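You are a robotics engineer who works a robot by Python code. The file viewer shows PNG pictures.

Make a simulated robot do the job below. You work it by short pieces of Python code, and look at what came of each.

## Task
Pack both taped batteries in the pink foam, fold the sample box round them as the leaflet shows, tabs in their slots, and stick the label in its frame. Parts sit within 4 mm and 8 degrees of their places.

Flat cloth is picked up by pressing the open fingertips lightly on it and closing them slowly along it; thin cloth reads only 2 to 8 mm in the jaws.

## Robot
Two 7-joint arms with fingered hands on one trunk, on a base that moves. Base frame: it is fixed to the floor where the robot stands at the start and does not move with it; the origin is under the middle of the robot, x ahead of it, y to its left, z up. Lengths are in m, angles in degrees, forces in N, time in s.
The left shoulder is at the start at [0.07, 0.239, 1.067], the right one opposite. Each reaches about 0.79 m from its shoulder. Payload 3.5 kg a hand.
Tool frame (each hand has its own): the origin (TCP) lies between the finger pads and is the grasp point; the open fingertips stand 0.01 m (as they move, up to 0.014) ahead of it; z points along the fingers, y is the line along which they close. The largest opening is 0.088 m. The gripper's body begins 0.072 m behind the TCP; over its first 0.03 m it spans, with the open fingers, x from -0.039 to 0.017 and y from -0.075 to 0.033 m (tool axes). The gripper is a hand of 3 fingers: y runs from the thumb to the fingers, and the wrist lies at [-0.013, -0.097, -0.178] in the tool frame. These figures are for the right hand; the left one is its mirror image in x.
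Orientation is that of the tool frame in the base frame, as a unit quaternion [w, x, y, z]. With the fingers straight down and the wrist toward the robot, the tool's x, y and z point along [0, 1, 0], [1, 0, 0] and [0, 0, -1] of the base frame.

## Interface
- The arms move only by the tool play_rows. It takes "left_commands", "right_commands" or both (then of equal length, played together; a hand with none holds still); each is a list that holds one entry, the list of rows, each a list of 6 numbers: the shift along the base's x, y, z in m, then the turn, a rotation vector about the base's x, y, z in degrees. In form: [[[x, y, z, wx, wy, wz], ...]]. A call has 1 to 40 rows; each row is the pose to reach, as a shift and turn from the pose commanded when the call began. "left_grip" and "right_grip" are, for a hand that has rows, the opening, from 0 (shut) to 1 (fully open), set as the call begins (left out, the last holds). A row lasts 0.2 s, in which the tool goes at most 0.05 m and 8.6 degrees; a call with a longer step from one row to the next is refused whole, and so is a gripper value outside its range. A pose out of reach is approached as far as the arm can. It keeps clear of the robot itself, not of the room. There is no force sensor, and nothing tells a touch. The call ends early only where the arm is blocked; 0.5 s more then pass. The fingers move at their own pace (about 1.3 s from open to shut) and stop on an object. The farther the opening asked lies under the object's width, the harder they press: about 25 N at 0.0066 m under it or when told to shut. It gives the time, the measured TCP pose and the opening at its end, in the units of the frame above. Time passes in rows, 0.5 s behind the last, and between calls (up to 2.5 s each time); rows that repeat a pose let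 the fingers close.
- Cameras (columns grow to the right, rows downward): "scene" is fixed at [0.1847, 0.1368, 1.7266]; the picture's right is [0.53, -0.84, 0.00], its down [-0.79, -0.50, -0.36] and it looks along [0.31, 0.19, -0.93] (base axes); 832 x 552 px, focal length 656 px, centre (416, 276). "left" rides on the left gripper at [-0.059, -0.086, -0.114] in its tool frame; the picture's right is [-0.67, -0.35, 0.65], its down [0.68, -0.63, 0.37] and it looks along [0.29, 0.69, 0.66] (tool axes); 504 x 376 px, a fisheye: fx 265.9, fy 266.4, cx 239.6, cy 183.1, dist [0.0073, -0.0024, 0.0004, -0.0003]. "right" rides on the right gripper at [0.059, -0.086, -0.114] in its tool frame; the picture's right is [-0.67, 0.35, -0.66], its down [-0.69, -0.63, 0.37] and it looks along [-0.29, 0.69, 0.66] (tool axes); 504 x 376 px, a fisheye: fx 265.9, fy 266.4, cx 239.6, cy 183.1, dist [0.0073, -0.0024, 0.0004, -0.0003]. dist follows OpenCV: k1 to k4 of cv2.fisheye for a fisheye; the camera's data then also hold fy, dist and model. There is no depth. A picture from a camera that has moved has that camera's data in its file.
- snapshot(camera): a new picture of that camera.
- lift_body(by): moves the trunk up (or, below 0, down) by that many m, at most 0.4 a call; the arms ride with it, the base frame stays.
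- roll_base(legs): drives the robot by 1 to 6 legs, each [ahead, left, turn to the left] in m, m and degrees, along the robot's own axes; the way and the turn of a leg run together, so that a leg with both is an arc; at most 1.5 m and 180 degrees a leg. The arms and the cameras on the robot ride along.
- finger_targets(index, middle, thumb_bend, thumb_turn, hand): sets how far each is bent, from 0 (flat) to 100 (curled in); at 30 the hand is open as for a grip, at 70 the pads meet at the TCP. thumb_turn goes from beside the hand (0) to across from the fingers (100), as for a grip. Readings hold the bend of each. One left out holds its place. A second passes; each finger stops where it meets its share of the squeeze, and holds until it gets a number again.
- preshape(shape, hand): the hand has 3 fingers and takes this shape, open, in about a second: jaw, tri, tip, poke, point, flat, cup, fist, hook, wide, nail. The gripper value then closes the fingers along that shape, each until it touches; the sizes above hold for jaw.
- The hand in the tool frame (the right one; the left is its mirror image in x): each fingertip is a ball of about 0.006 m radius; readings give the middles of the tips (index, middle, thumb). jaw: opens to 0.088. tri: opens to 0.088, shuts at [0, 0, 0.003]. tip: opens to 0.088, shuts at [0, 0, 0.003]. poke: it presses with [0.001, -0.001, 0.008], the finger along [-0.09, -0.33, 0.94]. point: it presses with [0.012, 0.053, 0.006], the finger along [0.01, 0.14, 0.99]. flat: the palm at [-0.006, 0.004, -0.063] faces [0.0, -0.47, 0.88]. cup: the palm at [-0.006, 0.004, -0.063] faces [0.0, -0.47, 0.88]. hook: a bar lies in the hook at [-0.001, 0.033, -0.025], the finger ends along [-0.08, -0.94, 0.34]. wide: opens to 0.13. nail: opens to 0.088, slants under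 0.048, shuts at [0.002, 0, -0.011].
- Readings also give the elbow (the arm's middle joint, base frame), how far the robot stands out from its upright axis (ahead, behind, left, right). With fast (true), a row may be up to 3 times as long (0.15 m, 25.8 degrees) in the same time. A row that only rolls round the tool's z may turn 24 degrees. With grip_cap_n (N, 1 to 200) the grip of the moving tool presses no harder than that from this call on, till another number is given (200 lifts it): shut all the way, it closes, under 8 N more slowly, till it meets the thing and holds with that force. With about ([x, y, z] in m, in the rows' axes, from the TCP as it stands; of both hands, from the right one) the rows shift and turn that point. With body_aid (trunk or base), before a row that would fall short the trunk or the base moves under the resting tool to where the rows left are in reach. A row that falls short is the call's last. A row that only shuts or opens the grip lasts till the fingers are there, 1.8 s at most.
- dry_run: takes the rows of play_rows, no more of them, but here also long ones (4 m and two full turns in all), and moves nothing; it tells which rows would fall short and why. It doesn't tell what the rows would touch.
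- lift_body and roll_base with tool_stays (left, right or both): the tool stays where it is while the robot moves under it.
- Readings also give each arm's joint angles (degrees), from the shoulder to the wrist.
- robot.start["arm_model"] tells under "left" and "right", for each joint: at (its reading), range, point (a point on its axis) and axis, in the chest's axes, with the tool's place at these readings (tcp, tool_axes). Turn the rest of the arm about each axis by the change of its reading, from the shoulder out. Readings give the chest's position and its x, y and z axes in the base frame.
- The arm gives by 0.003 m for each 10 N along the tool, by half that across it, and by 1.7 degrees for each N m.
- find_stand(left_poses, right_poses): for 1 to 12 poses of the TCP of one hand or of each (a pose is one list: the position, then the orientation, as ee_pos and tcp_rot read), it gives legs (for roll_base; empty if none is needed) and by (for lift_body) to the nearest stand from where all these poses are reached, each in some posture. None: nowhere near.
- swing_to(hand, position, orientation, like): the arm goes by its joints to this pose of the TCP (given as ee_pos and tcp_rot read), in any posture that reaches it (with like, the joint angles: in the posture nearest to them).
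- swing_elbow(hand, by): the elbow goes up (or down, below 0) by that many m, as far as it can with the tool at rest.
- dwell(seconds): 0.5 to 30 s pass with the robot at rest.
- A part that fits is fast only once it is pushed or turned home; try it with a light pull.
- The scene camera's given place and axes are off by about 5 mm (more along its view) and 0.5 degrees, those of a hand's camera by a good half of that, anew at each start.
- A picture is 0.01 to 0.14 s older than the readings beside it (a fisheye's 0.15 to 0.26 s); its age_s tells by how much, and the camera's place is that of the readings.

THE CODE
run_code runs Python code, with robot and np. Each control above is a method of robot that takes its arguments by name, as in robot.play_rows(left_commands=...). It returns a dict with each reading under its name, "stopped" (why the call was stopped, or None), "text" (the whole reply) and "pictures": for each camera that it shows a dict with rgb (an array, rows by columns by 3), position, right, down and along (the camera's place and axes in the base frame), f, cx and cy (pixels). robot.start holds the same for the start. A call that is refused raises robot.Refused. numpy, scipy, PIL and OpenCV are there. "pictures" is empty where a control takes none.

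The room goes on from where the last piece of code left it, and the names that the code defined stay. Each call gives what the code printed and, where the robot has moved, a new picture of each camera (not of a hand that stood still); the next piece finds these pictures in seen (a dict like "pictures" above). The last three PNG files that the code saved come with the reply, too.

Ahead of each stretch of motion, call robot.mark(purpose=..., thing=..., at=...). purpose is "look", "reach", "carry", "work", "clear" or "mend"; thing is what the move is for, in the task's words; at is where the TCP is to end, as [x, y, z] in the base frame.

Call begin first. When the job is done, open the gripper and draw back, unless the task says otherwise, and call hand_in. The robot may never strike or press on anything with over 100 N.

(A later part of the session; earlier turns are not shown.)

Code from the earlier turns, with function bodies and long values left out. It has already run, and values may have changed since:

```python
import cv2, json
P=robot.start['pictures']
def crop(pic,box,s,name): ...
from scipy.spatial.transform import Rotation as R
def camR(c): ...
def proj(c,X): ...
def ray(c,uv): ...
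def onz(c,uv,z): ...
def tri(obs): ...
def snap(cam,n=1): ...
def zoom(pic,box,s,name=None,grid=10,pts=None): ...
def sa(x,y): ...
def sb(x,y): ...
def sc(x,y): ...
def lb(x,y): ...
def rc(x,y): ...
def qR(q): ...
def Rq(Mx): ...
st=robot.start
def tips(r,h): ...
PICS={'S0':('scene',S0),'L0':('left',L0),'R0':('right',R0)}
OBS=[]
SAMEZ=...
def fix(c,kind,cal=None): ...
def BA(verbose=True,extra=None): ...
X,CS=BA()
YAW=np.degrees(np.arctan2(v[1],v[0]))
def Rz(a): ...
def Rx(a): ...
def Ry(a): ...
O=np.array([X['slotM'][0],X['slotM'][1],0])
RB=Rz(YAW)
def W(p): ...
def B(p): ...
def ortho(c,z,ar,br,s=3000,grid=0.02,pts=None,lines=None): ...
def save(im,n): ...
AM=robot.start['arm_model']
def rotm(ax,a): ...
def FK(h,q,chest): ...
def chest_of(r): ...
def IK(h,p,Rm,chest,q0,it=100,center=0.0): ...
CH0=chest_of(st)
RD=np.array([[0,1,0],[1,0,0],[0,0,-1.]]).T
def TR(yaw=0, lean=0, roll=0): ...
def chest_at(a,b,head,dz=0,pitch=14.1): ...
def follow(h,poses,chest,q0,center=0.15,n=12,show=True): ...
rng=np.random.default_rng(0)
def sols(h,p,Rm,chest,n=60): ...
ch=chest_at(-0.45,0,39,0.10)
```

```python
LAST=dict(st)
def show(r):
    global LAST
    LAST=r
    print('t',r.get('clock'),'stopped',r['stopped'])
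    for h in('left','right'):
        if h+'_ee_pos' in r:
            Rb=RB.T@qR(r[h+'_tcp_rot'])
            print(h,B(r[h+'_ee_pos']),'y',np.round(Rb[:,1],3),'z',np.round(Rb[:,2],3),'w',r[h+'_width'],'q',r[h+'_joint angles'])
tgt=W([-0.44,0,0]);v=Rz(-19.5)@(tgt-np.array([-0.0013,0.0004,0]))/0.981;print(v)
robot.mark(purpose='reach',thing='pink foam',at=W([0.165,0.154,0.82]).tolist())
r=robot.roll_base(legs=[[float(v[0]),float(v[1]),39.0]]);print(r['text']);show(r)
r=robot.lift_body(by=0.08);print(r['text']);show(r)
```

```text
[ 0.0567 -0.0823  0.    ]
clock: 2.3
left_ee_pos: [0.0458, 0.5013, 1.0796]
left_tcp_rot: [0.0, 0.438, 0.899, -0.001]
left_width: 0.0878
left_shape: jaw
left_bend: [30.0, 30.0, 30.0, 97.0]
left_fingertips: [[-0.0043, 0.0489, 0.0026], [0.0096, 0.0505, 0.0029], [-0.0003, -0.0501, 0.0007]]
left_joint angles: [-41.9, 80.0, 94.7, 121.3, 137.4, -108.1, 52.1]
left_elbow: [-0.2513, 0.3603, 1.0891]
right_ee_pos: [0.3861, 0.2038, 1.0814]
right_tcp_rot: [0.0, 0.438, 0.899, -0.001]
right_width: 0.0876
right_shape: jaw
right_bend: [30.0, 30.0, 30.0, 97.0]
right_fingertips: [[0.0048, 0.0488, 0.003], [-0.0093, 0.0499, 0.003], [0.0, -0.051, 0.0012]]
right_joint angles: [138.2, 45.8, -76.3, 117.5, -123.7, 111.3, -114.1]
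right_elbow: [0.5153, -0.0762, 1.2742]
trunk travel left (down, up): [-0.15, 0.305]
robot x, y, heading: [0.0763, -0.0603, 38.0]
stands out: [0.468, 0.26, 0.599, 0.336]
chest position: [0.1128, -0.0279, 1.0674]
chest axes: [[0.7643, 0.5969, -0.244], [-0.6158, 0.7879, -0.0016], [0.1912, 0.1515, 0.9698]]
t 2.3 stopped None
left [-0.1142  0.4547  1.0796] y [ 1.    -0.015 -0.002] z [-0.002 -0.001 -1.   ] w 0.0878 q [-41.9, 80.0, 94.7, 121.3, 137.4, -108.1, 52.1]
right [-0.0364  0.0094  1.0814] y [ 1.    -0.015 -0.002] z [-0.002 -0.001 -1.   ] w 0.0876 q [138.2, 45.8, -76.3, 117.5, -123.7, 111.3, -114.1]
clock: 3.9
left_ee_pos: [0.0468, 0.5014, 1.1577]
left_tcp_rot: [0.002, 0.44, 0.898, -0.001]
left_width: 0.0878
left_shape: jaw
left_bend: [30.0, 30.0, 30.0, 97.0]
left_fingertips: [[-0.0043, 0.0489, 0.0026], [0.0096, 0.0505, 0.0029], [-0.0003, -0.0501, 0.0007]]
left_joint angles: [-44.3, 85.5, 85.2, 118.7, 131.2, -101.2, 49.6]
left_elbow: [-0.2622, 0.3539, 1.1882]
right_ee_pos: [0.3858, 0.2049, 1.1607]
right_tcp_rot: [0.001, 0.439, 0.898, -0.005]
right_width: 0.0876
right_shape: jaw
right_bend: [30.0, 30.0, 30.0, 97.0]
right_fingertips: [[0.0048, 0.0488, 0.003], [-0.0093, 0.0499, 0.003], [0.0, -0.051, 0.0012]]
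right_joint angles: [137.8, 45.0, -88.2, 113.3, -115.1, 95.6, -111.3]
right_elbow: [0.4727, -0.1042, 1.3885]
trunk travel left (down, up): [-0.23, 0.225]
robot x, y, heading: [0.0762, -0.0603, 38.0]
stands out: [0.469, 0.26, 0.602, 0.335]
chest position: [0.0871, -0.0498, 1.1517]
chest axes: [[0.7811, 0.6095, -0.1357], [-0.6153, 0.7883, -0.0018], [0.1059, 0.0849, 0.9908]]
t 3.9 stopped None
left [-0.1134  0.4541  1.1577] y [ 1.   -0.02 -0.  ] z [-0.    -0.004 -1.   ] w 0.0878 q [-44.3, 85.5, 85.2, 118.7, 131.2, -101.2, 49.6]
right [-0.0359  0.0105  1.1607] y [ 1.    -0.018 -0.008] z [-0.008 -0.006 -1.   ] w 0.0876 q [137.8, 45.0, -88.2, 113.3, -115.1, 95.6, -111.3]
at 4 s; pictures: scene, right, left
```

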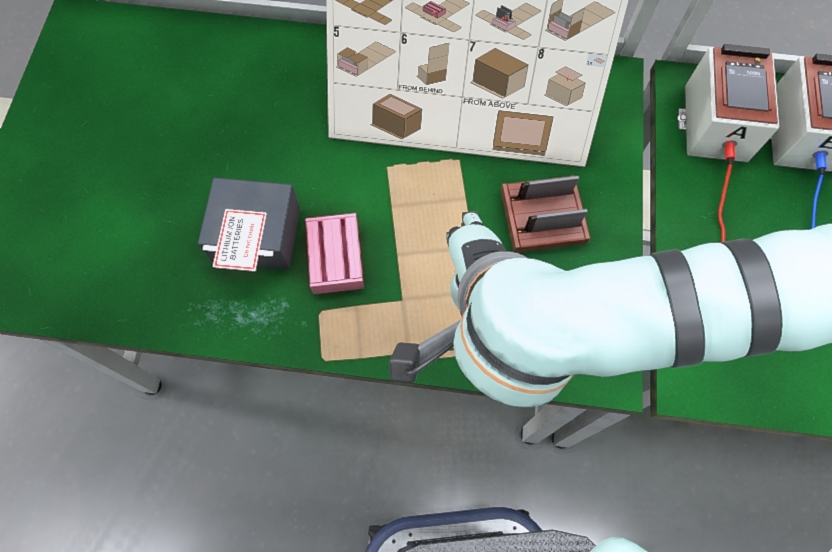

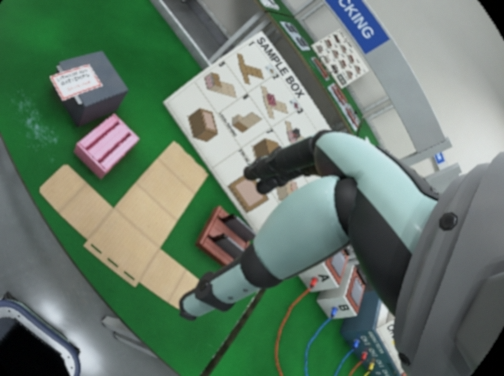

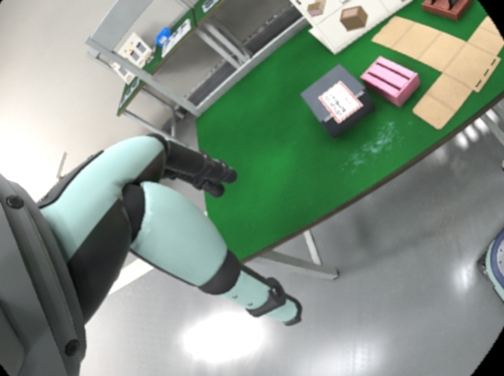

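```python
def addpic(name,cam,n=3):
    p=snap(cam,n);PICS[name]=(cam,p);CS[name]=fix(p,cam);return CS[name]
addpic('S1','scene');addpic('L1','left');addpic('R1','right')
def patch(c,X0,e1,e2,h,s):
    t=np.arange(-int(h*s),int(h*s)+1)/s;A,Bb=np.meshgrid(t,t,indexing='ij')
    uv=proj(c,X0+A[...,None]*e1+Bb[...,None]*e2).astype(np.float32)
    ok=(uv[...,0].min()>1)&(uv[...,1].min()>1)&(uv[...,0].max()<c['rgb'].shape[1]-2)&(uv[...,1].max()<c['rgb'].shape[0]-2)
    return cv2.remap(c['rgb'],uv[...,0],uv[...,1],cv2.INTER_CUBIC).astype(np.float32),ok
def match(ref,c,X0,e1,e2,h=0.012,srch=0.007,s=2000):
    T,ok1=patch(ref,X0,e1,e2,h,s);I,ok2=patch(c,X0,e1,e2,h+srch,s)
    if not(ok1 and ok2): return None
    g=lambda im: cv2.GaussianBlur(im[...,0]*0.7+im[...,1]*0.3,(0,0),1.5)
    Cc=cv2.matchTemplate(g(I),g(T),cv2.TM_CCOEFF_NORMED);i,j=np.unravel_index(Cc.argmax(),Cc.shape)
    if i in(0,Cc.shape[0]-1) or j in(0,Cc.shape[1]-1): return None
    N=Cc[i-1:i+2,j-1:j+2];gx=np.array([N[2,1]-N[0,1],N[1,2]-N[1,0]])/2
    H=np.array([[N[2,1]+N[0,1]-2*N[1,1],(N[2,2]+N[0,0]-N[0,2]-N[2,0])/4],[0,N[1,2]+N[1,0]-2*N[1,1]]]);H[1,0]=H[0,1]
    d=np.clip(-np.linalg.solve(H,gx),-1,1)
    sh=(np.array([i,j])+d-(Cc.shape[0]-1)/2)/s
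    return sh,Cc[i,j]
ea,eb,ez=RB[:,0],RB[:,1],np.array([0,0,1.])
# features with their plane; reference is S0
FEAT={}
for n in ['lipR','lipL','slotR','slotM','slotL','inR','inL','endL','endR']: FEAT[n]=(ea,eb,0.012)
def newfeat(n,Xw,e1,e2,h):
    uv=proj(CS['S0'],Xw);OBS.append(('S0',n,tuple(uv),0.25));X[n]=Xw;FEAT[n]=(e1,e2,h)
for n,p in {'wLf':(0.008,0.182),'wLb':(0.078,0.182),'wRf':(0.008,-0.182),'wRb':(0.078,-0.182)}.items():
    newfeat(n,W([p[0],p[1],0.802]),ea,eb,0.012);SAMEZ[0].append(n)
lp=np.array([W([0.3815,0.1484,0.8015]),X['leafBR'],W([0.4134,-0.0829,0.9543]),W([0.387,-0.1803,0.957]),W([0.4358,0.0161,0.9568])])
lc=lp.mean(0);ln=np.linalg.svd(lp-lc)[2][2];l1=np.cross(ez,ln);l1/=np.linalg.norm(l1);l2=np.cross(ln,l1)
def onplane(c,uv,p0,n): d=ray(c,uv);o=np.array(c['position']);return o+d*((p0-o)@n)/(d@n)
for n,uv in {'lf1':(396,115),'lf2':(522,132),'lf3':(500,73),'lf4':(433,66),'lf5':(564,87),'lf6':(362,62)}.items():
    newfeat(n,onplane(CS['S0'],uv,lc,ln),l1,l2,0.04)
def automatch(name,feats=None,thr=0.95,skip=()):
    c=CS[name];out=[]
    for n in (feats or FEAT):
        if n in skip: continue
        e1,e2,h=FEAT[n]
        uv0=[o[2] for o in OBS if o[0]=='S0' and o[1]==n][0]
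        X0=onplane(CS['S0'],uv0,X[n],np.cross(e1,e2))
        m=match(CS['S0'],c,X0,e1,e2,h)
        if m is None or m[1]<thr: continue
        Xs=X0+m[0][0]*e1+m[0][1]*e2;uv=proj(c,Xs)
        pxmm=np.linalg.norm(Xs-c['position'])/c['f']*1000
        OBS[:]=[o for o in OBS if not(o[0]==name and o[1]==n)]
        OBS.append((name,n,tuple(uv),max(0.25,0.3/pxmm)));out.append('%s(%.1f,%.1f|%.2f)'%(n,*(m[0]*1000),m[1]))
    print(name,' '.join(out))
for n in('L0','R0','L1','R1'): automatch(n)
X,CS=BA()
```

```text
L0 lipR(-0.1,-0.7|0.99) lipL(0.0,-0.1|0.99) slotR(0.3,-0.9|0.96) slotM(0.3,-0.6|0.96) slotL(0.1,-0.6|0.97) inR(0.3,-0.5|0.99) inL(0.0,-0.2|0.99) endL(0.5,0.4|0.99) endR(-0.2,-0.3|0.98) wLf(-0.1,-0.3|1.00) wLb(-0.2,-0.2|1.00) wRf(0.4,-1.3|0.99) wRb(0.6,-1.2|0.98) lf1(0.9,1.0|0.99) lf3(0.4,0.5|0.98) lf4(0.6,1.2|0.97) lf5(-0.5,0.4|0.96)
R0 lipR(-0.5,0.5|0.99) slotR(-0.1,0.0|0.97) slotM(-0.1,-0.4|0.97) inR(-0.2,0.2|0.99) endL(0.4,0.1|0.98) endR(-0.7,0.3|0.97) wRf(-0.3,1.0|0.99) wRb(0.0,0.8|0.99)
L1 lipL(2.4,1.0|0.98) inR(2.2,0.5|0.98) inL(2.4,1.0|0.99) endL(2.1,0.6|0.97) endR(0.9,0.7|0.95) wLf(2.6,0.5|0.99) wLb(2.6,0.4|0.99)
R1 lipR(-3.6,2.0|0.98) lipL(-3.0,0.7|0.99) inR(-4.4,2.1|0.99) inL(-4.0,0.5|0.99) wLf(-2.5,-0.8|0.99) wLb(-3.5,-1.0|0.99) lf1(0.9,-6.5|0.98) lf4(0.7,-6.4|0.96) lf6(1.7,-6.2|0.96)
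cost 36.081314577033496 280
scene [-0.0001 -0.0001 -0.0044  0.0038 -0.0079 -0.0014] [0.0026 0.0024 0.0016 0.0027 0.0028 0.0017]
left [ 0.0001  0.0004  0.0016  0.0014 -0.0032  0.    ] [0.0007 0.0007 0.0013 0.0021 0.002  0.0015]
right [-0.0004  0.0002 -0.0023  0.0018 -0.0021  0.0012] [0.0008 0.0008 0.0012 0.0022 0.0024 0.0017]
b1R [0.691  0.1511 0.8677] [2.6 1.1 2.5] S0:0.3 L0:0.3 R0:0.6
b2R [0.7337 0.1865 0.8677] [2.8 1.1 2.5] S0:0.1 L0:0.1 R0:0.1
dispBR [0.4895 0.5384 0.8765] [2.3 1.8 3.3] S0:0.2 L0:0.2
dispFR [0.3954 0.4896 0.8765] [1.7 1.5 3.4] S0:0.3 L0:0.3
dispFRb [0.3969 0.4913 0.8004] [2.4 2.2 6.3] S0:0.3 L0:0.3
endL [0.6248 0.4622 0.8042] [2.4 1.2 2.7] S0:0.2 L0:0.2 R0:0.2 L1:0.1
endR [0.6987 0.3682 0.8045] [2.6 1.  2.7] S0:0.2 L0:0.1 R0:0.1 L1:0.3
foamBL [0.4692 0.5068 0.834 ] [1.9 1.4 2.8] S0:0.1 L0:0.1
foamBR [0.5181 0.447  0.834 ] [2.1 1.2 2.8] S0:0.1 L0:0.1
foamFL [0.384  0.4373 0.834 ] [1.5 1.1 2.8] S0:0.1 L0:0.1
foamFLb [0.3832 0.4364 0.8018] [1.9 1.4 5.2] S0:0.2 L0:0.2
foamFR [0.4323 0.3779 0.834 ] [1.7 1.  2.8] S0:0.3 L0:0.3
foamFRb [0.4324 0.3779 0.7977] [2.  1.1 4.2] S0:0.2 L0:0.3
inL [0.4451 0.3178 0.804 ] [1.4 0.6 2.3] S0:0.1 L0:0.1 L1:0.1 R1:0.0
inR [0.5203 0.2251 0.804 ] [1.6 0.6 2.3] S0:0.0 L0:0.0 R0:0.1 L1:0.1 R1:0.2
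labBR [0.434  0.5418 0.8761] [2.4 2.3 4.6] S0:0.1 L0:0.1
labFR [0.3533 0.502  0.872 ] [2.1 2.4 6.2] S0:0.3 L0:0.3
leafBR [0.7938 0.1899 0.8091] [3.6 1.2 3.5] S0:0.1 L0:0.2 R0:0.2
lf1 [0.6885 0.4831 0.8516] [2.6 1.3 2.6] S0:0.1 L0:0.1 R1:0.3
lf2 [0.9243 0.3425 0.6166] [1.7 1.5 1.1] S0:0.0
lf3 [0.7914 0.3626 0.9262] [2.9 1.  2.3] S0:0.0 L0:0.0
lf4 [0.7488 0.4541 0.9259] [2.7 1.2 2.2] S0:0.1 L0:0.1 R1:0.2
lf5 [0.8276 0.2717 0.917 ] [3.1 0.9 2.4] S0:0.0 L0:0.0
lf6 [0.7026 0.5516 0.9187] [3.  1.9 3. ] S0:0.1 R1:0.1
lipL [0.3721 0.258  0.8039] [1.2 0.6 2.2] S0:0.1 L0:0.1 L1:0.1 R1:0.1
lipR [0.4471 0.166  0.804 ] [1.4 0.7 2.3] S0:0.3 L0:0.1 R0:0.2 R1:0.1
rackBL [0.6866 0.2846 0.8242] [2.7 1.1 2.8] S0:0.3 L0:1.2 R0:0.6
rackFL [0.6011 0.215  0.8239] [2.2 1.  2.8] S0:0.4 L0:2.1 R0:0.3
rackFR [0.676  0.1263 0.8241] [2.6 1.1 2.8] S0:0.1 L0:0.7 R0:0.7
slotL [0.3948 0.2487 0.804 ] [1.2 0.6 2.3] S0:0.1 L0:0.0
slotM [0.4187 0.2192 0.8039] [1.3 0.6 2.2] S0:0.2 L0:0.1 R0:0.2
slotR [0.4425 0.1898 0.804 ] [1.3 0.6 2.2] S0:0.2 L0:0.1 R0:0.1
wLb [0.3655 0.4091 0.804 ] [1.2 0.8 2.3] S0:0.0 L0:0.1 L1:0.2 R1:0.2
wLf [0.3114 0.3655 0.804 ] [1.  0.7 2.2] S0:0.1 L0:0.1 L1:0.2 R1:0.2
wRb [0.5927 0.1271 0.8042] [1.9 0.9 2.3] S0:0.1 L0:0.1 R0:0.2
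wRf [0.5384 0.0833 0.8041] [1.7 0.9 2.3] S0:0.0 L0:0.2 R0:0.1
known [('L0', array([-0.2,  1.3])), ('L0', array([-0.9, -1.2])), ('L0', array([-0. , -0.9])), ('R0', array([-0.2,  1.6])), ('R0', array([-0.2,  0.7])), ('R0', array([ 1.4, -3.6])), ('S0', array([-0.2, -0.2])), ('S0', array([-2. ,  0.7]))]
at 4 s; pictures: none, as the robot has not moved
```

```python
OBS[:]=[o for o in OBS if o[1]!='lf2']; FEAT.pop('lf2')
SS=snap('scene',12)
def enh(im,lo=10,hi=230,g=0.7): return (np.clip((im.astype(float)-lo)/(hi-lo),0,1)**g*255).astype(np.uint8)
def zl(pic,box,s):
    x0,y0,x1,y1=box;return cv2.resize(pic['rgb'][y0:y1,x0:x1],None,fx=s,fy=s,interpolation=cv2.INTER_LANCZOS4)
save(enh(zl(SS,(484,0,524,36),30)),'a.png')
save(enh(zl(SS,(540,0,590,44),26),g=1),'b.png')
save(enh(zl(SS,(330,40,380,82),26),g=1),'c.png')
```

```text
at 4 s; pictures: a.png, b.png, c.png
```

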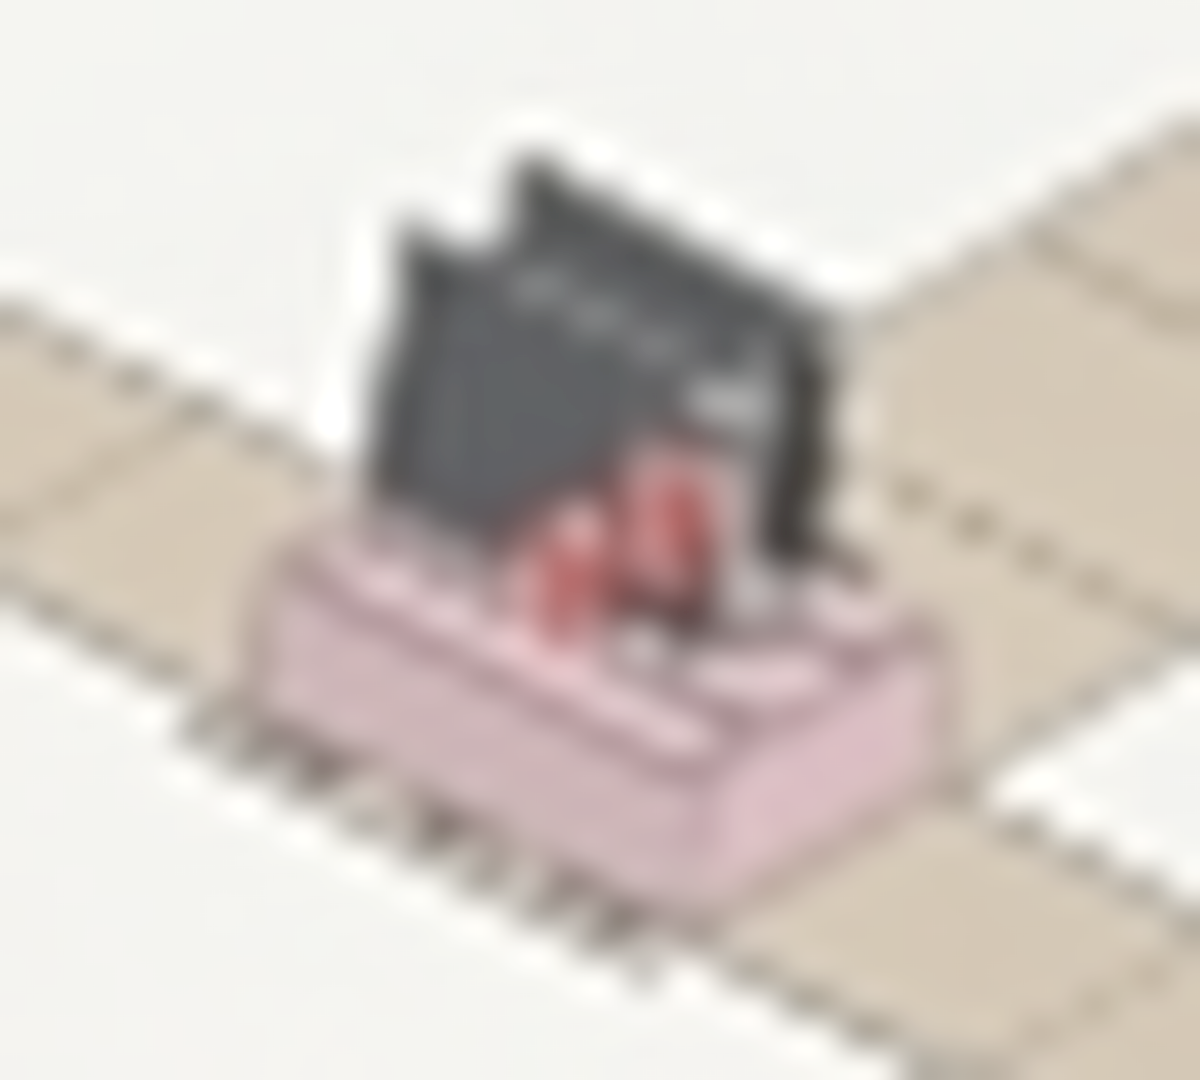

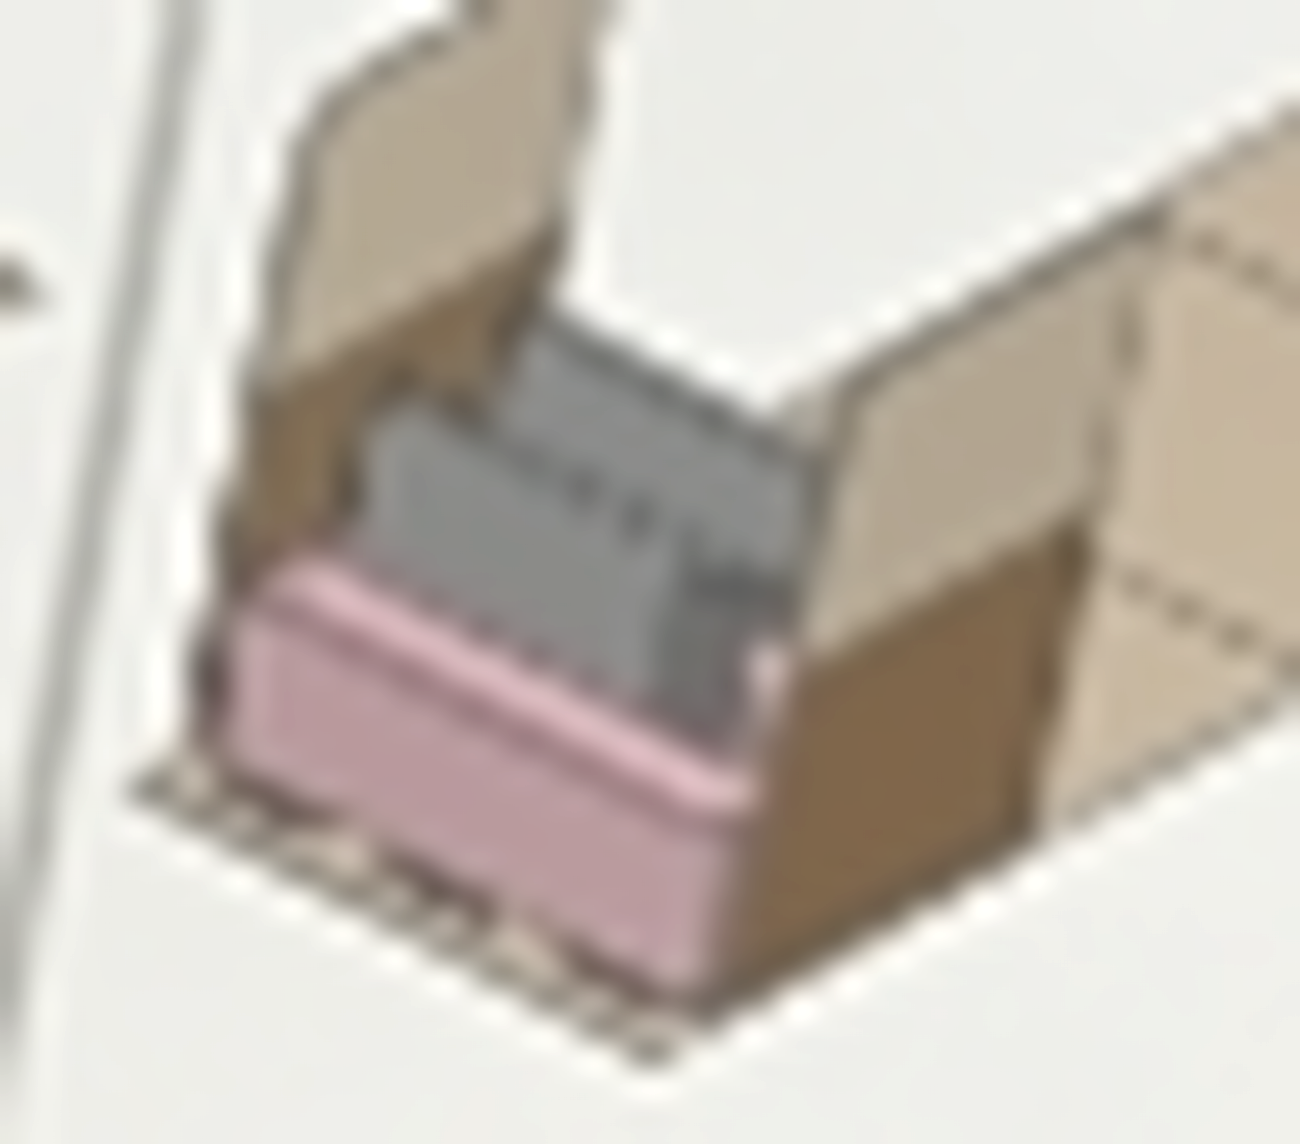

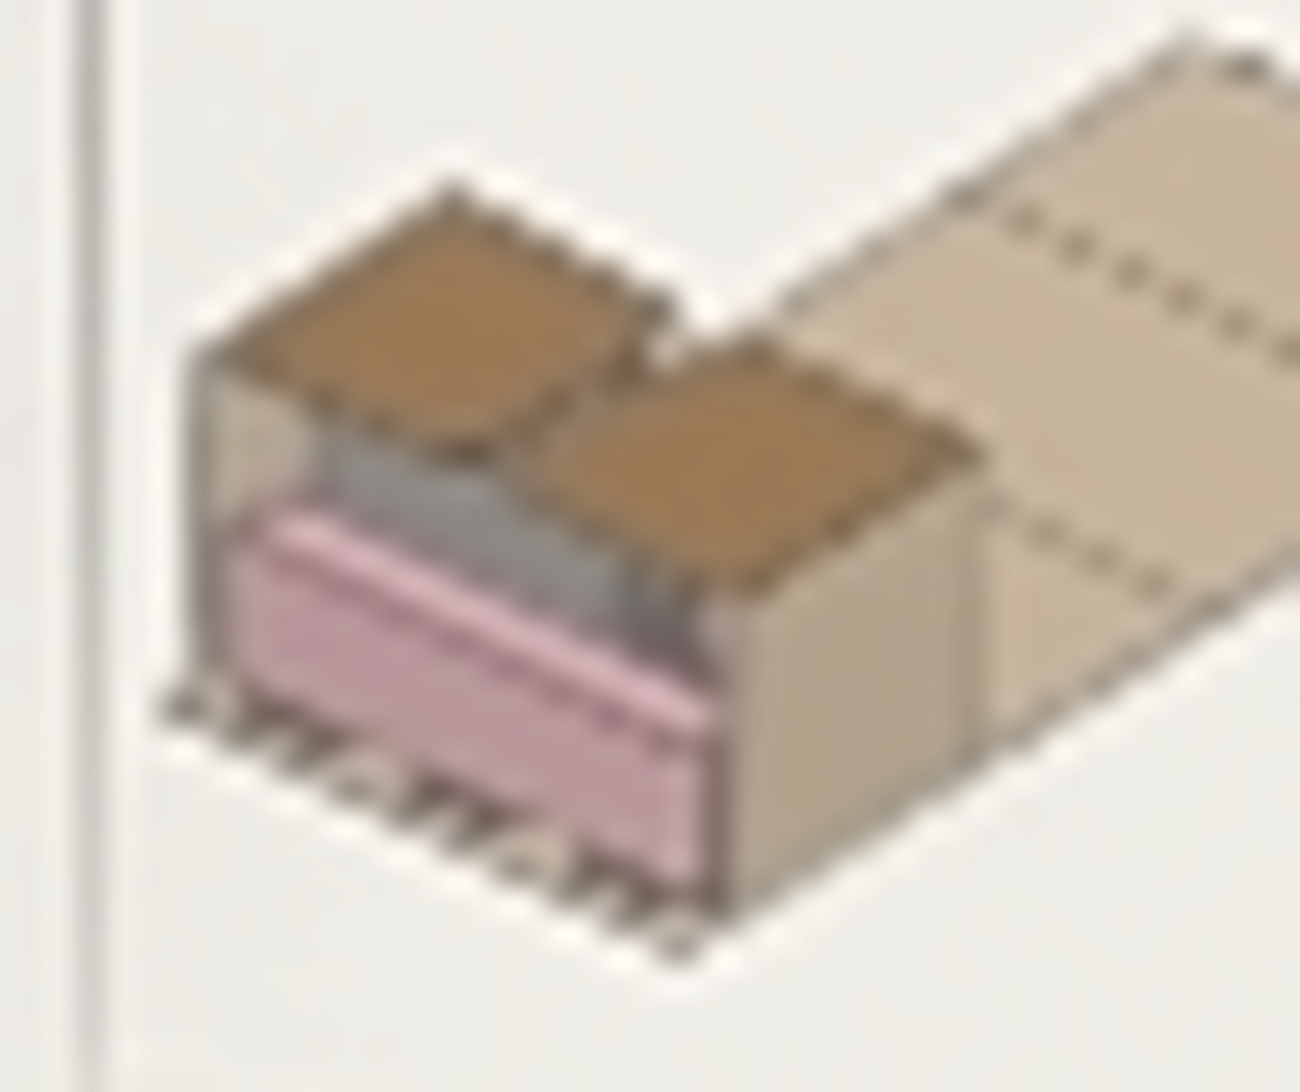

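```python
def setframe():
    global O,RB,YAW,ea,eb
    v=(X['endL']+X['endR'])/2-(X['lipL']+X['lipR'])/2; u=(X['wLf']+X['wLb'])-(X['wRf']+X['wRb'])
    YAW=np.degrees(np.arctan2(v[1],v[0]));O=np.array([X['slotM'][0],X['slotM'][1],0]);RB=Rz(YAW);ea,eb=RB[:,0],RB[:,1]
setframe();print(YAW,O)
for n in ['foamBL','foamBR','foamFL','foamFR','b1R','b2R','dispBR','dispFR','labFR','labBR']: print(n,B(X[n]))
CMD={}
def sync(h,r=None):
    r=r or LAST;CMD[h]=(np.array(r[h+'_ee_pos']),qR(r[h+'_tcp_rot']))
sync('left');sync('right')
def interp(start,wps,v=0.04,w=7.5):
    # wps: (box pos, R[, step]) ; returns world poses
    out=[];p0,R0_=start
    for wp in wps:
        p=W(wp[0]);Rm=wp[1] if wp[1] is not None else R0_;vv=wp[2] if len(wp)>2 else v
        rv=R.from_matrix(Rm@R0_.T).as_rotvec()
        n=max(1,int(np.ceil(np.linalg.norm(p-p0)/vv-1e-6)),int(np.ceil(np.degrees(np.linalg.norm(rv))/w-1e-6)))
        for t in np.arange(1,n+1)/n: out.append((p0+(p-p0)*t,R.from_rotvec(rv*t).as_matrix()@R0_))
        p0,R0_=p,Rm
    return out
def rows_of(start,poses):
    return [[*map(float,p-start[0]),*map(float,np.degrees(R.from_matrix(Rm@start[1].T).as_rotvec()))] for p,Rm in poses]
def play(left=None,right=None,dry=False,raw=False,**kw):
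    PS={h:(w if raw else interp(CMD[h],w)) for h,w in(('left',left),('right',right)) if w is not None}
    n=max(len(p) for p in PS.values())
    for h in PS: PS[h]=PS[h]+[PS[h][-1]]*(n-len(PS[h]))
    args={h+'_commands':[rows_of(CMD[h],PS[h])] for h in PS}
    if dry:
        r=robot.dry_run(**args);print(n,'rows',r['text']);return r
    r=robot.play_rows(**args,**kw)
    for h in PS: CMD[h]=PS[h][-1]
    show(r)
    for h in PS:
        dp=B(r[h+'_ee_pos'])-B(CMD[h][0]);dr=np.degrees(R.from_matrix(qR(r[h+'_tcp_rot'])@CMD[h][1].T).as_rotvec())@RB
        print('  ',h,'meas-cmd mm',np.round(dp*1000,1),'deg',np.round(dr,2))
    if r['stopped']: print(r['text'])
    return r
Lw=[([0.165,0.154,0.89],TR(-90))];Rw=[([0.17,-0.185,0.94],TR(0))]
play(left=Lw,right=Rw,dry=True)
ch=chest_of(LAST)
follow('left',[(W(Lw[0][0]),Lw[0][1]),(W([0.165,0.154,0.82]),TR(-90)),(W([0.042,0,0.85]),TR(0))],ch,LAST['left_joint angles'])
follow('right',[(W(Rw[0][0]),Rw[0][1])],ch,LAST['right_joint angles'])
```

```text
38.87053243348732 [0.4187 0.2192 0.    ]
foamBL [0.2199 0.1922 0.834 ]
foamBR [0.2204 0.1149 0.834 ]
foamFL [0.1099 0.1915 0.834 ]
foamFR [0.1102 0.115  0.834 ]
b1R [ 0.1693 -0.224   0.8677]
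b2R [ 0.2248 -0.2232  0.8677]
dispBR [0.2555 0.204  0.8765]
dispFR [0.1516 0.225  0.8765]
labFR [0.1266 0.2612 0.872 ]
labBR [0.2144 0.2415 0.8761]
13 rows every row is in reach
left fingertips at the last pose, as now bent (base frame): [[0.477, 0.4, 0.892], [0.489, 0.408, 0.891], [0.419, 0.48, 0.893]]
right fingertips at the last pose, as now bent (base frame): [[0.702, 0.214, 0.941], [0.712, 0.204, 0.939], [0.628, 0.148, 0.941]]
left [0.165 0.154 0.89 ] [-65. 146.  57.  95. 163. -38. -70.] err 0.1459 worst 0.1459 elbow [-0.19  0.42  1.27] w [-0.11  0.39  1.23]
left [0.165 0.154 0.82 ] [-65. 146.  51. 100. 163. -30. -77.] err 0.1810 worst 0.1810 elbow [-0.19  0.42  1.27] w [-0.11  0.39  1.22]
left [ 0.042 -0.     0.85 ] [-65. 146.  44. 133. 163.  48. -49.] err 0.2162 worst 0.2162 elbow [-0.19  0.42  1.26] w [-0.16  0.37  1.19]
right [ 0.17  -0.185  0.94 ] [ 103.   55. -105.   92. -129.   55. -121.] err 0.0000 worst 0.0000 elbow [-0.11 -0.38  1.23] w [-0.04 -0.33  1.2 ]
at 4 s; pictures: scene
```

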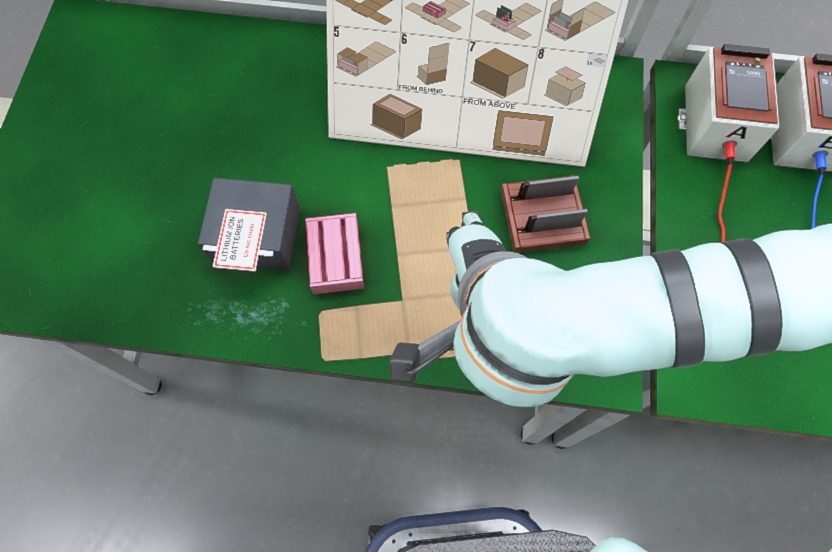

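```python
ch=chest_of(LAST)
ss=sols('left',W([0.165,0.154,0.89]),TR(-90),ch,50)
qL,_=IK('left',W([0.165,0.154,0.89]),TR(-90),ch,[63,35,-35,60,112,-90,-48]);print(qL)
q0=np.array(LAST['left_joint angles'])
for t in np.linspace(0,1,9):
    p,Rm,pts,_=FK('left',q0+(qL-q0)*t,ch);print(np.round(B(p),3),np.round((RB.T@Rm)[:,2],2),np.round(B(pts[3]),2))
follow('left',[(W([0.165,0.154,0.82]),TR(-90)),(W([0.165,0.154,0.85]),TR(-90)),(W([0.042,0,0.85]),TR(0)),(W([0.042,0,0.82]),TR(0))],ch,qL)
```

```text
[ 77.  43. -66.  53. -86.  83.  83.] margin 51 elbow [-0.09  0.35  1.1 ] [0.   0.33 1.09]
   [ 90.  45. -97.  53. -53.  70.  78.] margin 50 elbow [-0.08  0.34  1.16] [0.01 0.33 1.13]
   [  65.   32.  -28.   52.  116. -104.  -37.] margin 47 elbow [-0.1   0.32  1.04] [-0.    0.31  1.04]
   [  62.   20.   -1.   52.  100. -122.  -32.] margin 42 elbow [-0.1   0.28  1.01] [-0.01  0.27  1.01]
   [  76.   -4.   63.   53.   45. -143.  -46.] margin 19 elbow [-0.09  0.16  1.04] [-0.    0.18  1.04]
   [  96.   -5.  112.   53.  -14. -122.  -78.] margin 18 elbow [-0.08  0.14  1.12] [0.01 0.16 1.1 ]
[ 67.2329  35.2686 -36.1148  52.585  121.6474 -98.9786 -39.5916]
[-0.115  0.451  1.159] [ 0. -0. -1.] [-0.45  0.53  1.19]
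[-0.104  0.498  1.126] [ 0.03 -0.1  -0.99] [-0.44  0.53  1.14]
[-0.081  0.521  1.073] [ 0.04 -0.21 -0.98] [-0.42  0.53  1.09]
[-0.042  0.512  1.011] [ 0.02 -0.31 -0.95] [-0.38  0.52  1.04]
[0.009 0.469 0.954] [-0.02 -0.37 -0.93] [-0.33  0.5   1.01]
[0.062 0.397 0.911] [-0.08 -0.37 -0.93] [-0.27  0.47  0.99]
[0.107 0.31  0.887] [-0.11 -0.3  -0.95] [-0.2   0.43  1.  ]
[0.14  0.224 0.881] [-0.1  -0.17 -0.98] [-0.14  0.38  1.02]
[0.165 0.154 0.89 ] [ 0.  0. -1.] [-0.1   0.33  1.06]
left [0.165 0.154 0.82 ] [ 63.  28. -30.  43. 112. -96. -50.] err 0.0002 worst 0.0002 elbow [-0.1   0.3   1.02] w [-0.01  0.3   1.  ]
left [0.165 0.154 0.85 ] [  63.   29.  -25.   48.  111. -102.  -43.] err 0.0000 worst 0.0001 elbow [-0.1   0.31  1.03] w [-0.01  0.3   1.01]
left [ 0.042 -0.     0.85 ] [  46.   14.  -44.  104.   48. -121.  100.] err 0.0001 worst 0.0001 elbow [-0.17  0.25  0.93] w [-0.12  0.18  0.94]
left [ 0.042 -0.     0.82 ] [  44.   15.  -46.  101.   42. -114.   97.] err 0.0000 worst 0.0001 elbow [-0.18  0.26  0.92] w [-0.13  0.18  0.93]
at 4 s; pictures: none, as the robot has not moved
```

```python
def swing(h,p,Rm,like):
    r=robot.swing_to(hand=h,position=W(p).tolist(),orientation=Rq(Rm),like=[float(x) for x in like]);CMD[h]=(W(p),Rm);show(r)
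    dp=B(r[h+'_ee_pos'])-B(CMD[h][0]);dr=np.degrees(R.from_matrix(qR(r[h+'_tcp_rot'])@CMD[h][1].T).as_rotvec())@RB
    print('  ',h,'meas-cmd mm',np.round(dp*1000,1),'deg',np.round(dr,2));return r
robot.mark(purpose='reach',thing='pink foam',at=W([0.165,0.154,0.82]).tolist())
qL,_=IK('left',W([0.165,0.154,0.97]),TR(-90),ch,[72,45,-50,60,130,-90,-48]);print(qL)
r=swing('left',[0.165,0.154,0.97],TR(-90),qL)
addpic('L2','left',2)
r=play(left=[([0.165,0.154,0.875],TR(-90),0.02)],right=[([0.165,-0.185,0.94],TR(0),0.045)])
addpic('L3','left');addpic('R3','right');addpic('S3','scene')
```

```text
[ 78.4262  44.5373 -51.7314  57.0769 137.4339 -96.1802 -35.5572]
t 7.8 stopped None
left [0.1655 0.1546 0.9708] y [-0.001 -1.    -0.002] z [ 0.001  0.002 -1.   ] w 0.0878 q [78.2, 45.5, -51.7, 59.4, 137.1, -95.7, -34.5]
right [-0.0344  0.0083  1.1608] y [ 1.    -0.017 -0.005] z [-0.005 -0.004 -1.   ] w 0.0876 q [138.4, 45.1, -88.0, 113.5, -114.8, 96.0, -111.4]
   left meas-cmd mm [0.5 0.6 0.8] deg [ 0.11 -0.04 -0.08]
t 10.5 stopped None
left [0.1642 0.1531 0.8759] y [-0.001 -1.    -0.002] z [ 0.001  0.002 -1.   ] w 0.0878 q [70.1, 40.2, -50.7, 54.7, 129.6, -88.6, -44.4]
right [ 0.1628 -0.1884  0.9433] y [1.    0.004 0.001] z [ 0.001  0.003 -1.   ] w 0.0878 q [102.3, 58.3, -102.2, 96.3, -132.2, 57.6, -120.5]
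   left meas-cmd mm [-0.8 -0.9  0.9] deg [ 0.11 -0.04 -0.08]
   right meas-cmd mm [-2.2 -3.4  3.3] deg [ 0.15 -0.05  0.2 ]
at 11 s; pictures: scene, right, left
```

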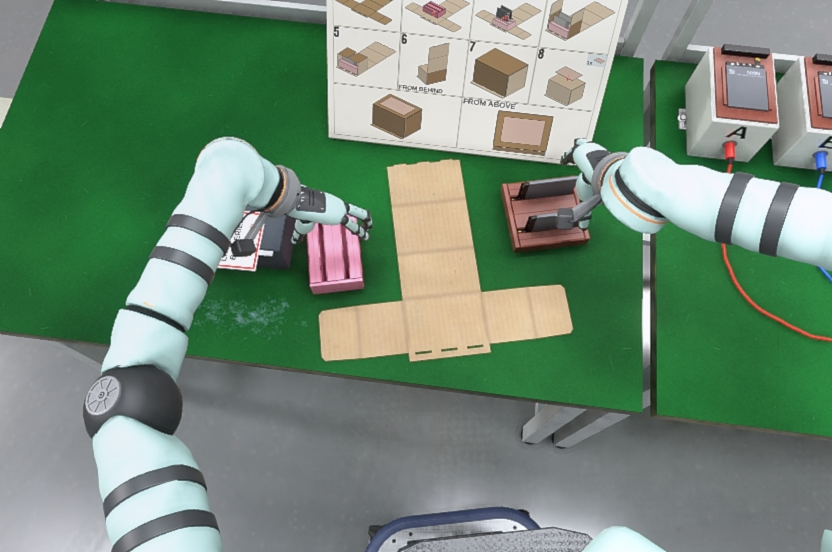

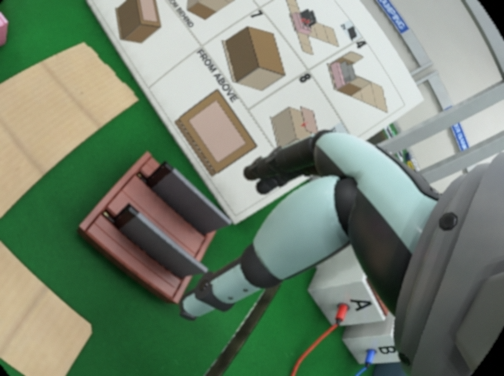

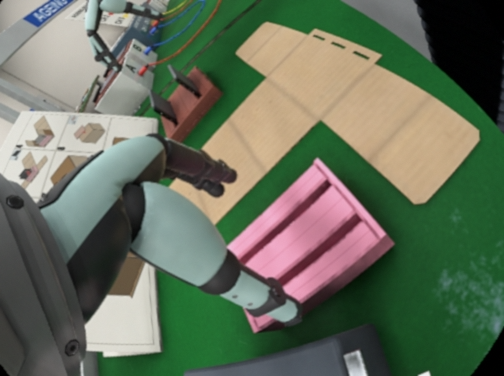

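```python
CT={}
for h in('left','right'):
    c=P[h];Rt=qR(st[h+'_tcp_rot']);CT[h]=(Rt.T@(np.array(c['position'])-np.array(st[h+'_ee_pos'])),camR(c)@Rt);print(h,CT[h])
def tool_of(c,h):
    Rt=camR(c).T@CT[h][1];return np.array(c['position'])-Rt@CT[h][0],Rt
for n in('L2','L3','R3','L1','R1'):
    p,Rt=tool_of(PICS[n][1],PICS[n][0]);print(n,B(p),np.round((RB.T@Rt)[:,1:].T,4).tolist())
ch=chest_of(LAST)
for h in('left','right'): print(h,'FK',B(FK(h,LAST[h+'_joint angles'],ch)[0]))
print(LAST['text'])
automatch('L2');automatch('L3');automatch('R3')
zoom(CS['L3'],(210,140,410,345),6,'a.png',pts=proj(CS['L3'],np.array([X[n] for n in['foamBL','foamBR','foamFL','foamFR','foamFLb']])))
zoom(CS['R3'],(70,140,250,315),7,'b.png',pts=proj(CS['R3'],np.array([X[n] for n in['rackFL','rackFR','rackBL','b1R','b2R','leafBR']])))
zoom(CS['L2'],(0,0,504,376),2.5,'c.png',grid=20)
```

```text
left (array([-0.0593, -0.0843, -0.115 ]), array([[-0.6725, -0.3487,  0.6528],
       [ 0.6827, -0.633 ,  0.3651],
       [ 0.2859,  0.6912,  0.6637]]))
right (array([ 0.0594, -0.0866, -0.1157]), array([[-0.6699,  0.3497, -0.655 ],
       [-0.6863, -0.6282,  0.3666],
       [-0.2832,  0.6951,  0.6608]]))
L2 [0.167  0.1547 0.9695] [[-0.005, -1.0, 0.0015], [0.0016, -0.0015, -1.0]]
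L3 [0.1661 0.153  0.8783] [[-0.0036, -1.0, 0.0017], [0.0014, -0.0017, -1.0]]
R3 [ 0.1639 -0.1883  0.9425] [[1.0, 0.0014, 0.0015], [0.0015, 0.0002, -1.0]]
L1 [-0.1109  0.4537  1.1595] [[0.9998, -0.0212, 0.0031], [0.003, -0.0032, -1.0]]
R1 [-0.0351  0.008   1.1587] [[0.9998, -0.0184, -0.0063], [-0.0065, -0.0063, -1.0]]
left FK [0.1627 0.1515 0.8785]
right FK [ 0.16   -0.1898  0.9444]
clock: 10.5
left_ee_pos: [0.4504, 0.4415, 0.8759]
left_tcp_rot: [-0.001, 0.943, 0.332, 0.0]
left_width: 0.0878
left_shape: jaw
left_bend: [30.0, 30.0, 30.0, 97.0]
left_fingertips: [[-0.0043, 0.0489, 0.0026], [0.0096, 0.0505, 0.0029], [-0.0003, -0.0501, 0.0007]]
left_joint angles: [70.1, 40.2, -50.7, 54.7, 129.6, -88.6, -44.4]
left_elbow: [0.1237, 0.4266, 1.0722]
right_ee_pos: [0.6636, 0.1747, 0.9433]
right_tcp_rot: [-0.001, 0.43, 0.903, 0.001]
right_width: 0.0878
right_shape: jaw
right_bend: [30.0, 30.0, 30.0, 97.0]
right_fingertips: [[0.0048, 0.0488, 0.003], [-0.0093, 0.0499, 0.003], [0.0, -0.051, 0.0012]]
right_joint angles: [102.3, 58.3, -102.2, 96.3, -132.2, 57.6, -120.5]
right_elbow: [0.5726, -0.1646, 1.2319]
left joints allow a turn about the tool's z of: [20.0, -160.0]
right joints allow a turn about the tool's z of: [120.0, -30.0]
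trunk travel left (down, up): [-0.23, 0.225]
robot x, y, heading: [0.0762, -0.0602, 38.0]
stands out: [0.672, 0.26, 0.425, 0.465]
chest position: [0.0907, -0.0496, 1.1518]
chest axes: [[0.7806, 0.6093, -0.1394], [-0.6153, 0.7883, 0.0], [0.1099, 0.0858, 0.9902]]
L2 lipR(-0.5,-0.2|0.99) lipL(0.0,0.4|1.00) slotR(-0.2,-0.4|0.97) slotM(-0.3,-0.2|0.97) slotL(-0.0,0.1|0.97) inR(-0.3,-0.0|0.99) inL(-0.1,0.4|1.00) wLf(0.3,0.2|1.00) wLb(-0.1,0.2|1.00) wRf(-0.5,-0.8|0.98) wRb(-0.7,-0.9|0.98)
L3 lipR(-0.7,-2.8|0.99) lipL(-0.2,-1.3|1.00) slotR(-0.3,-2.7|0.98) slotM(-0.4,-2.6|0.98) slotL(-0.2,-1.8|0.98) inR(0.2,-2.6|0.99) inL(0.3,-1.1|1.00) wLb(0.3,-0.5|1.00) wRf(-0.9,-5.0|0.97) wRb(-0.0,-5.0|0.98) lf5(1.3,1.8|0.96)
R3 endL(5.4,3.9|0.99) endR(5.0,2.5|1.00) wRb(1.3,1.0|1.00) lf3(-2.3,4.8|0.99)
at 11 s; pictures: a.png, b.png, c.png
```

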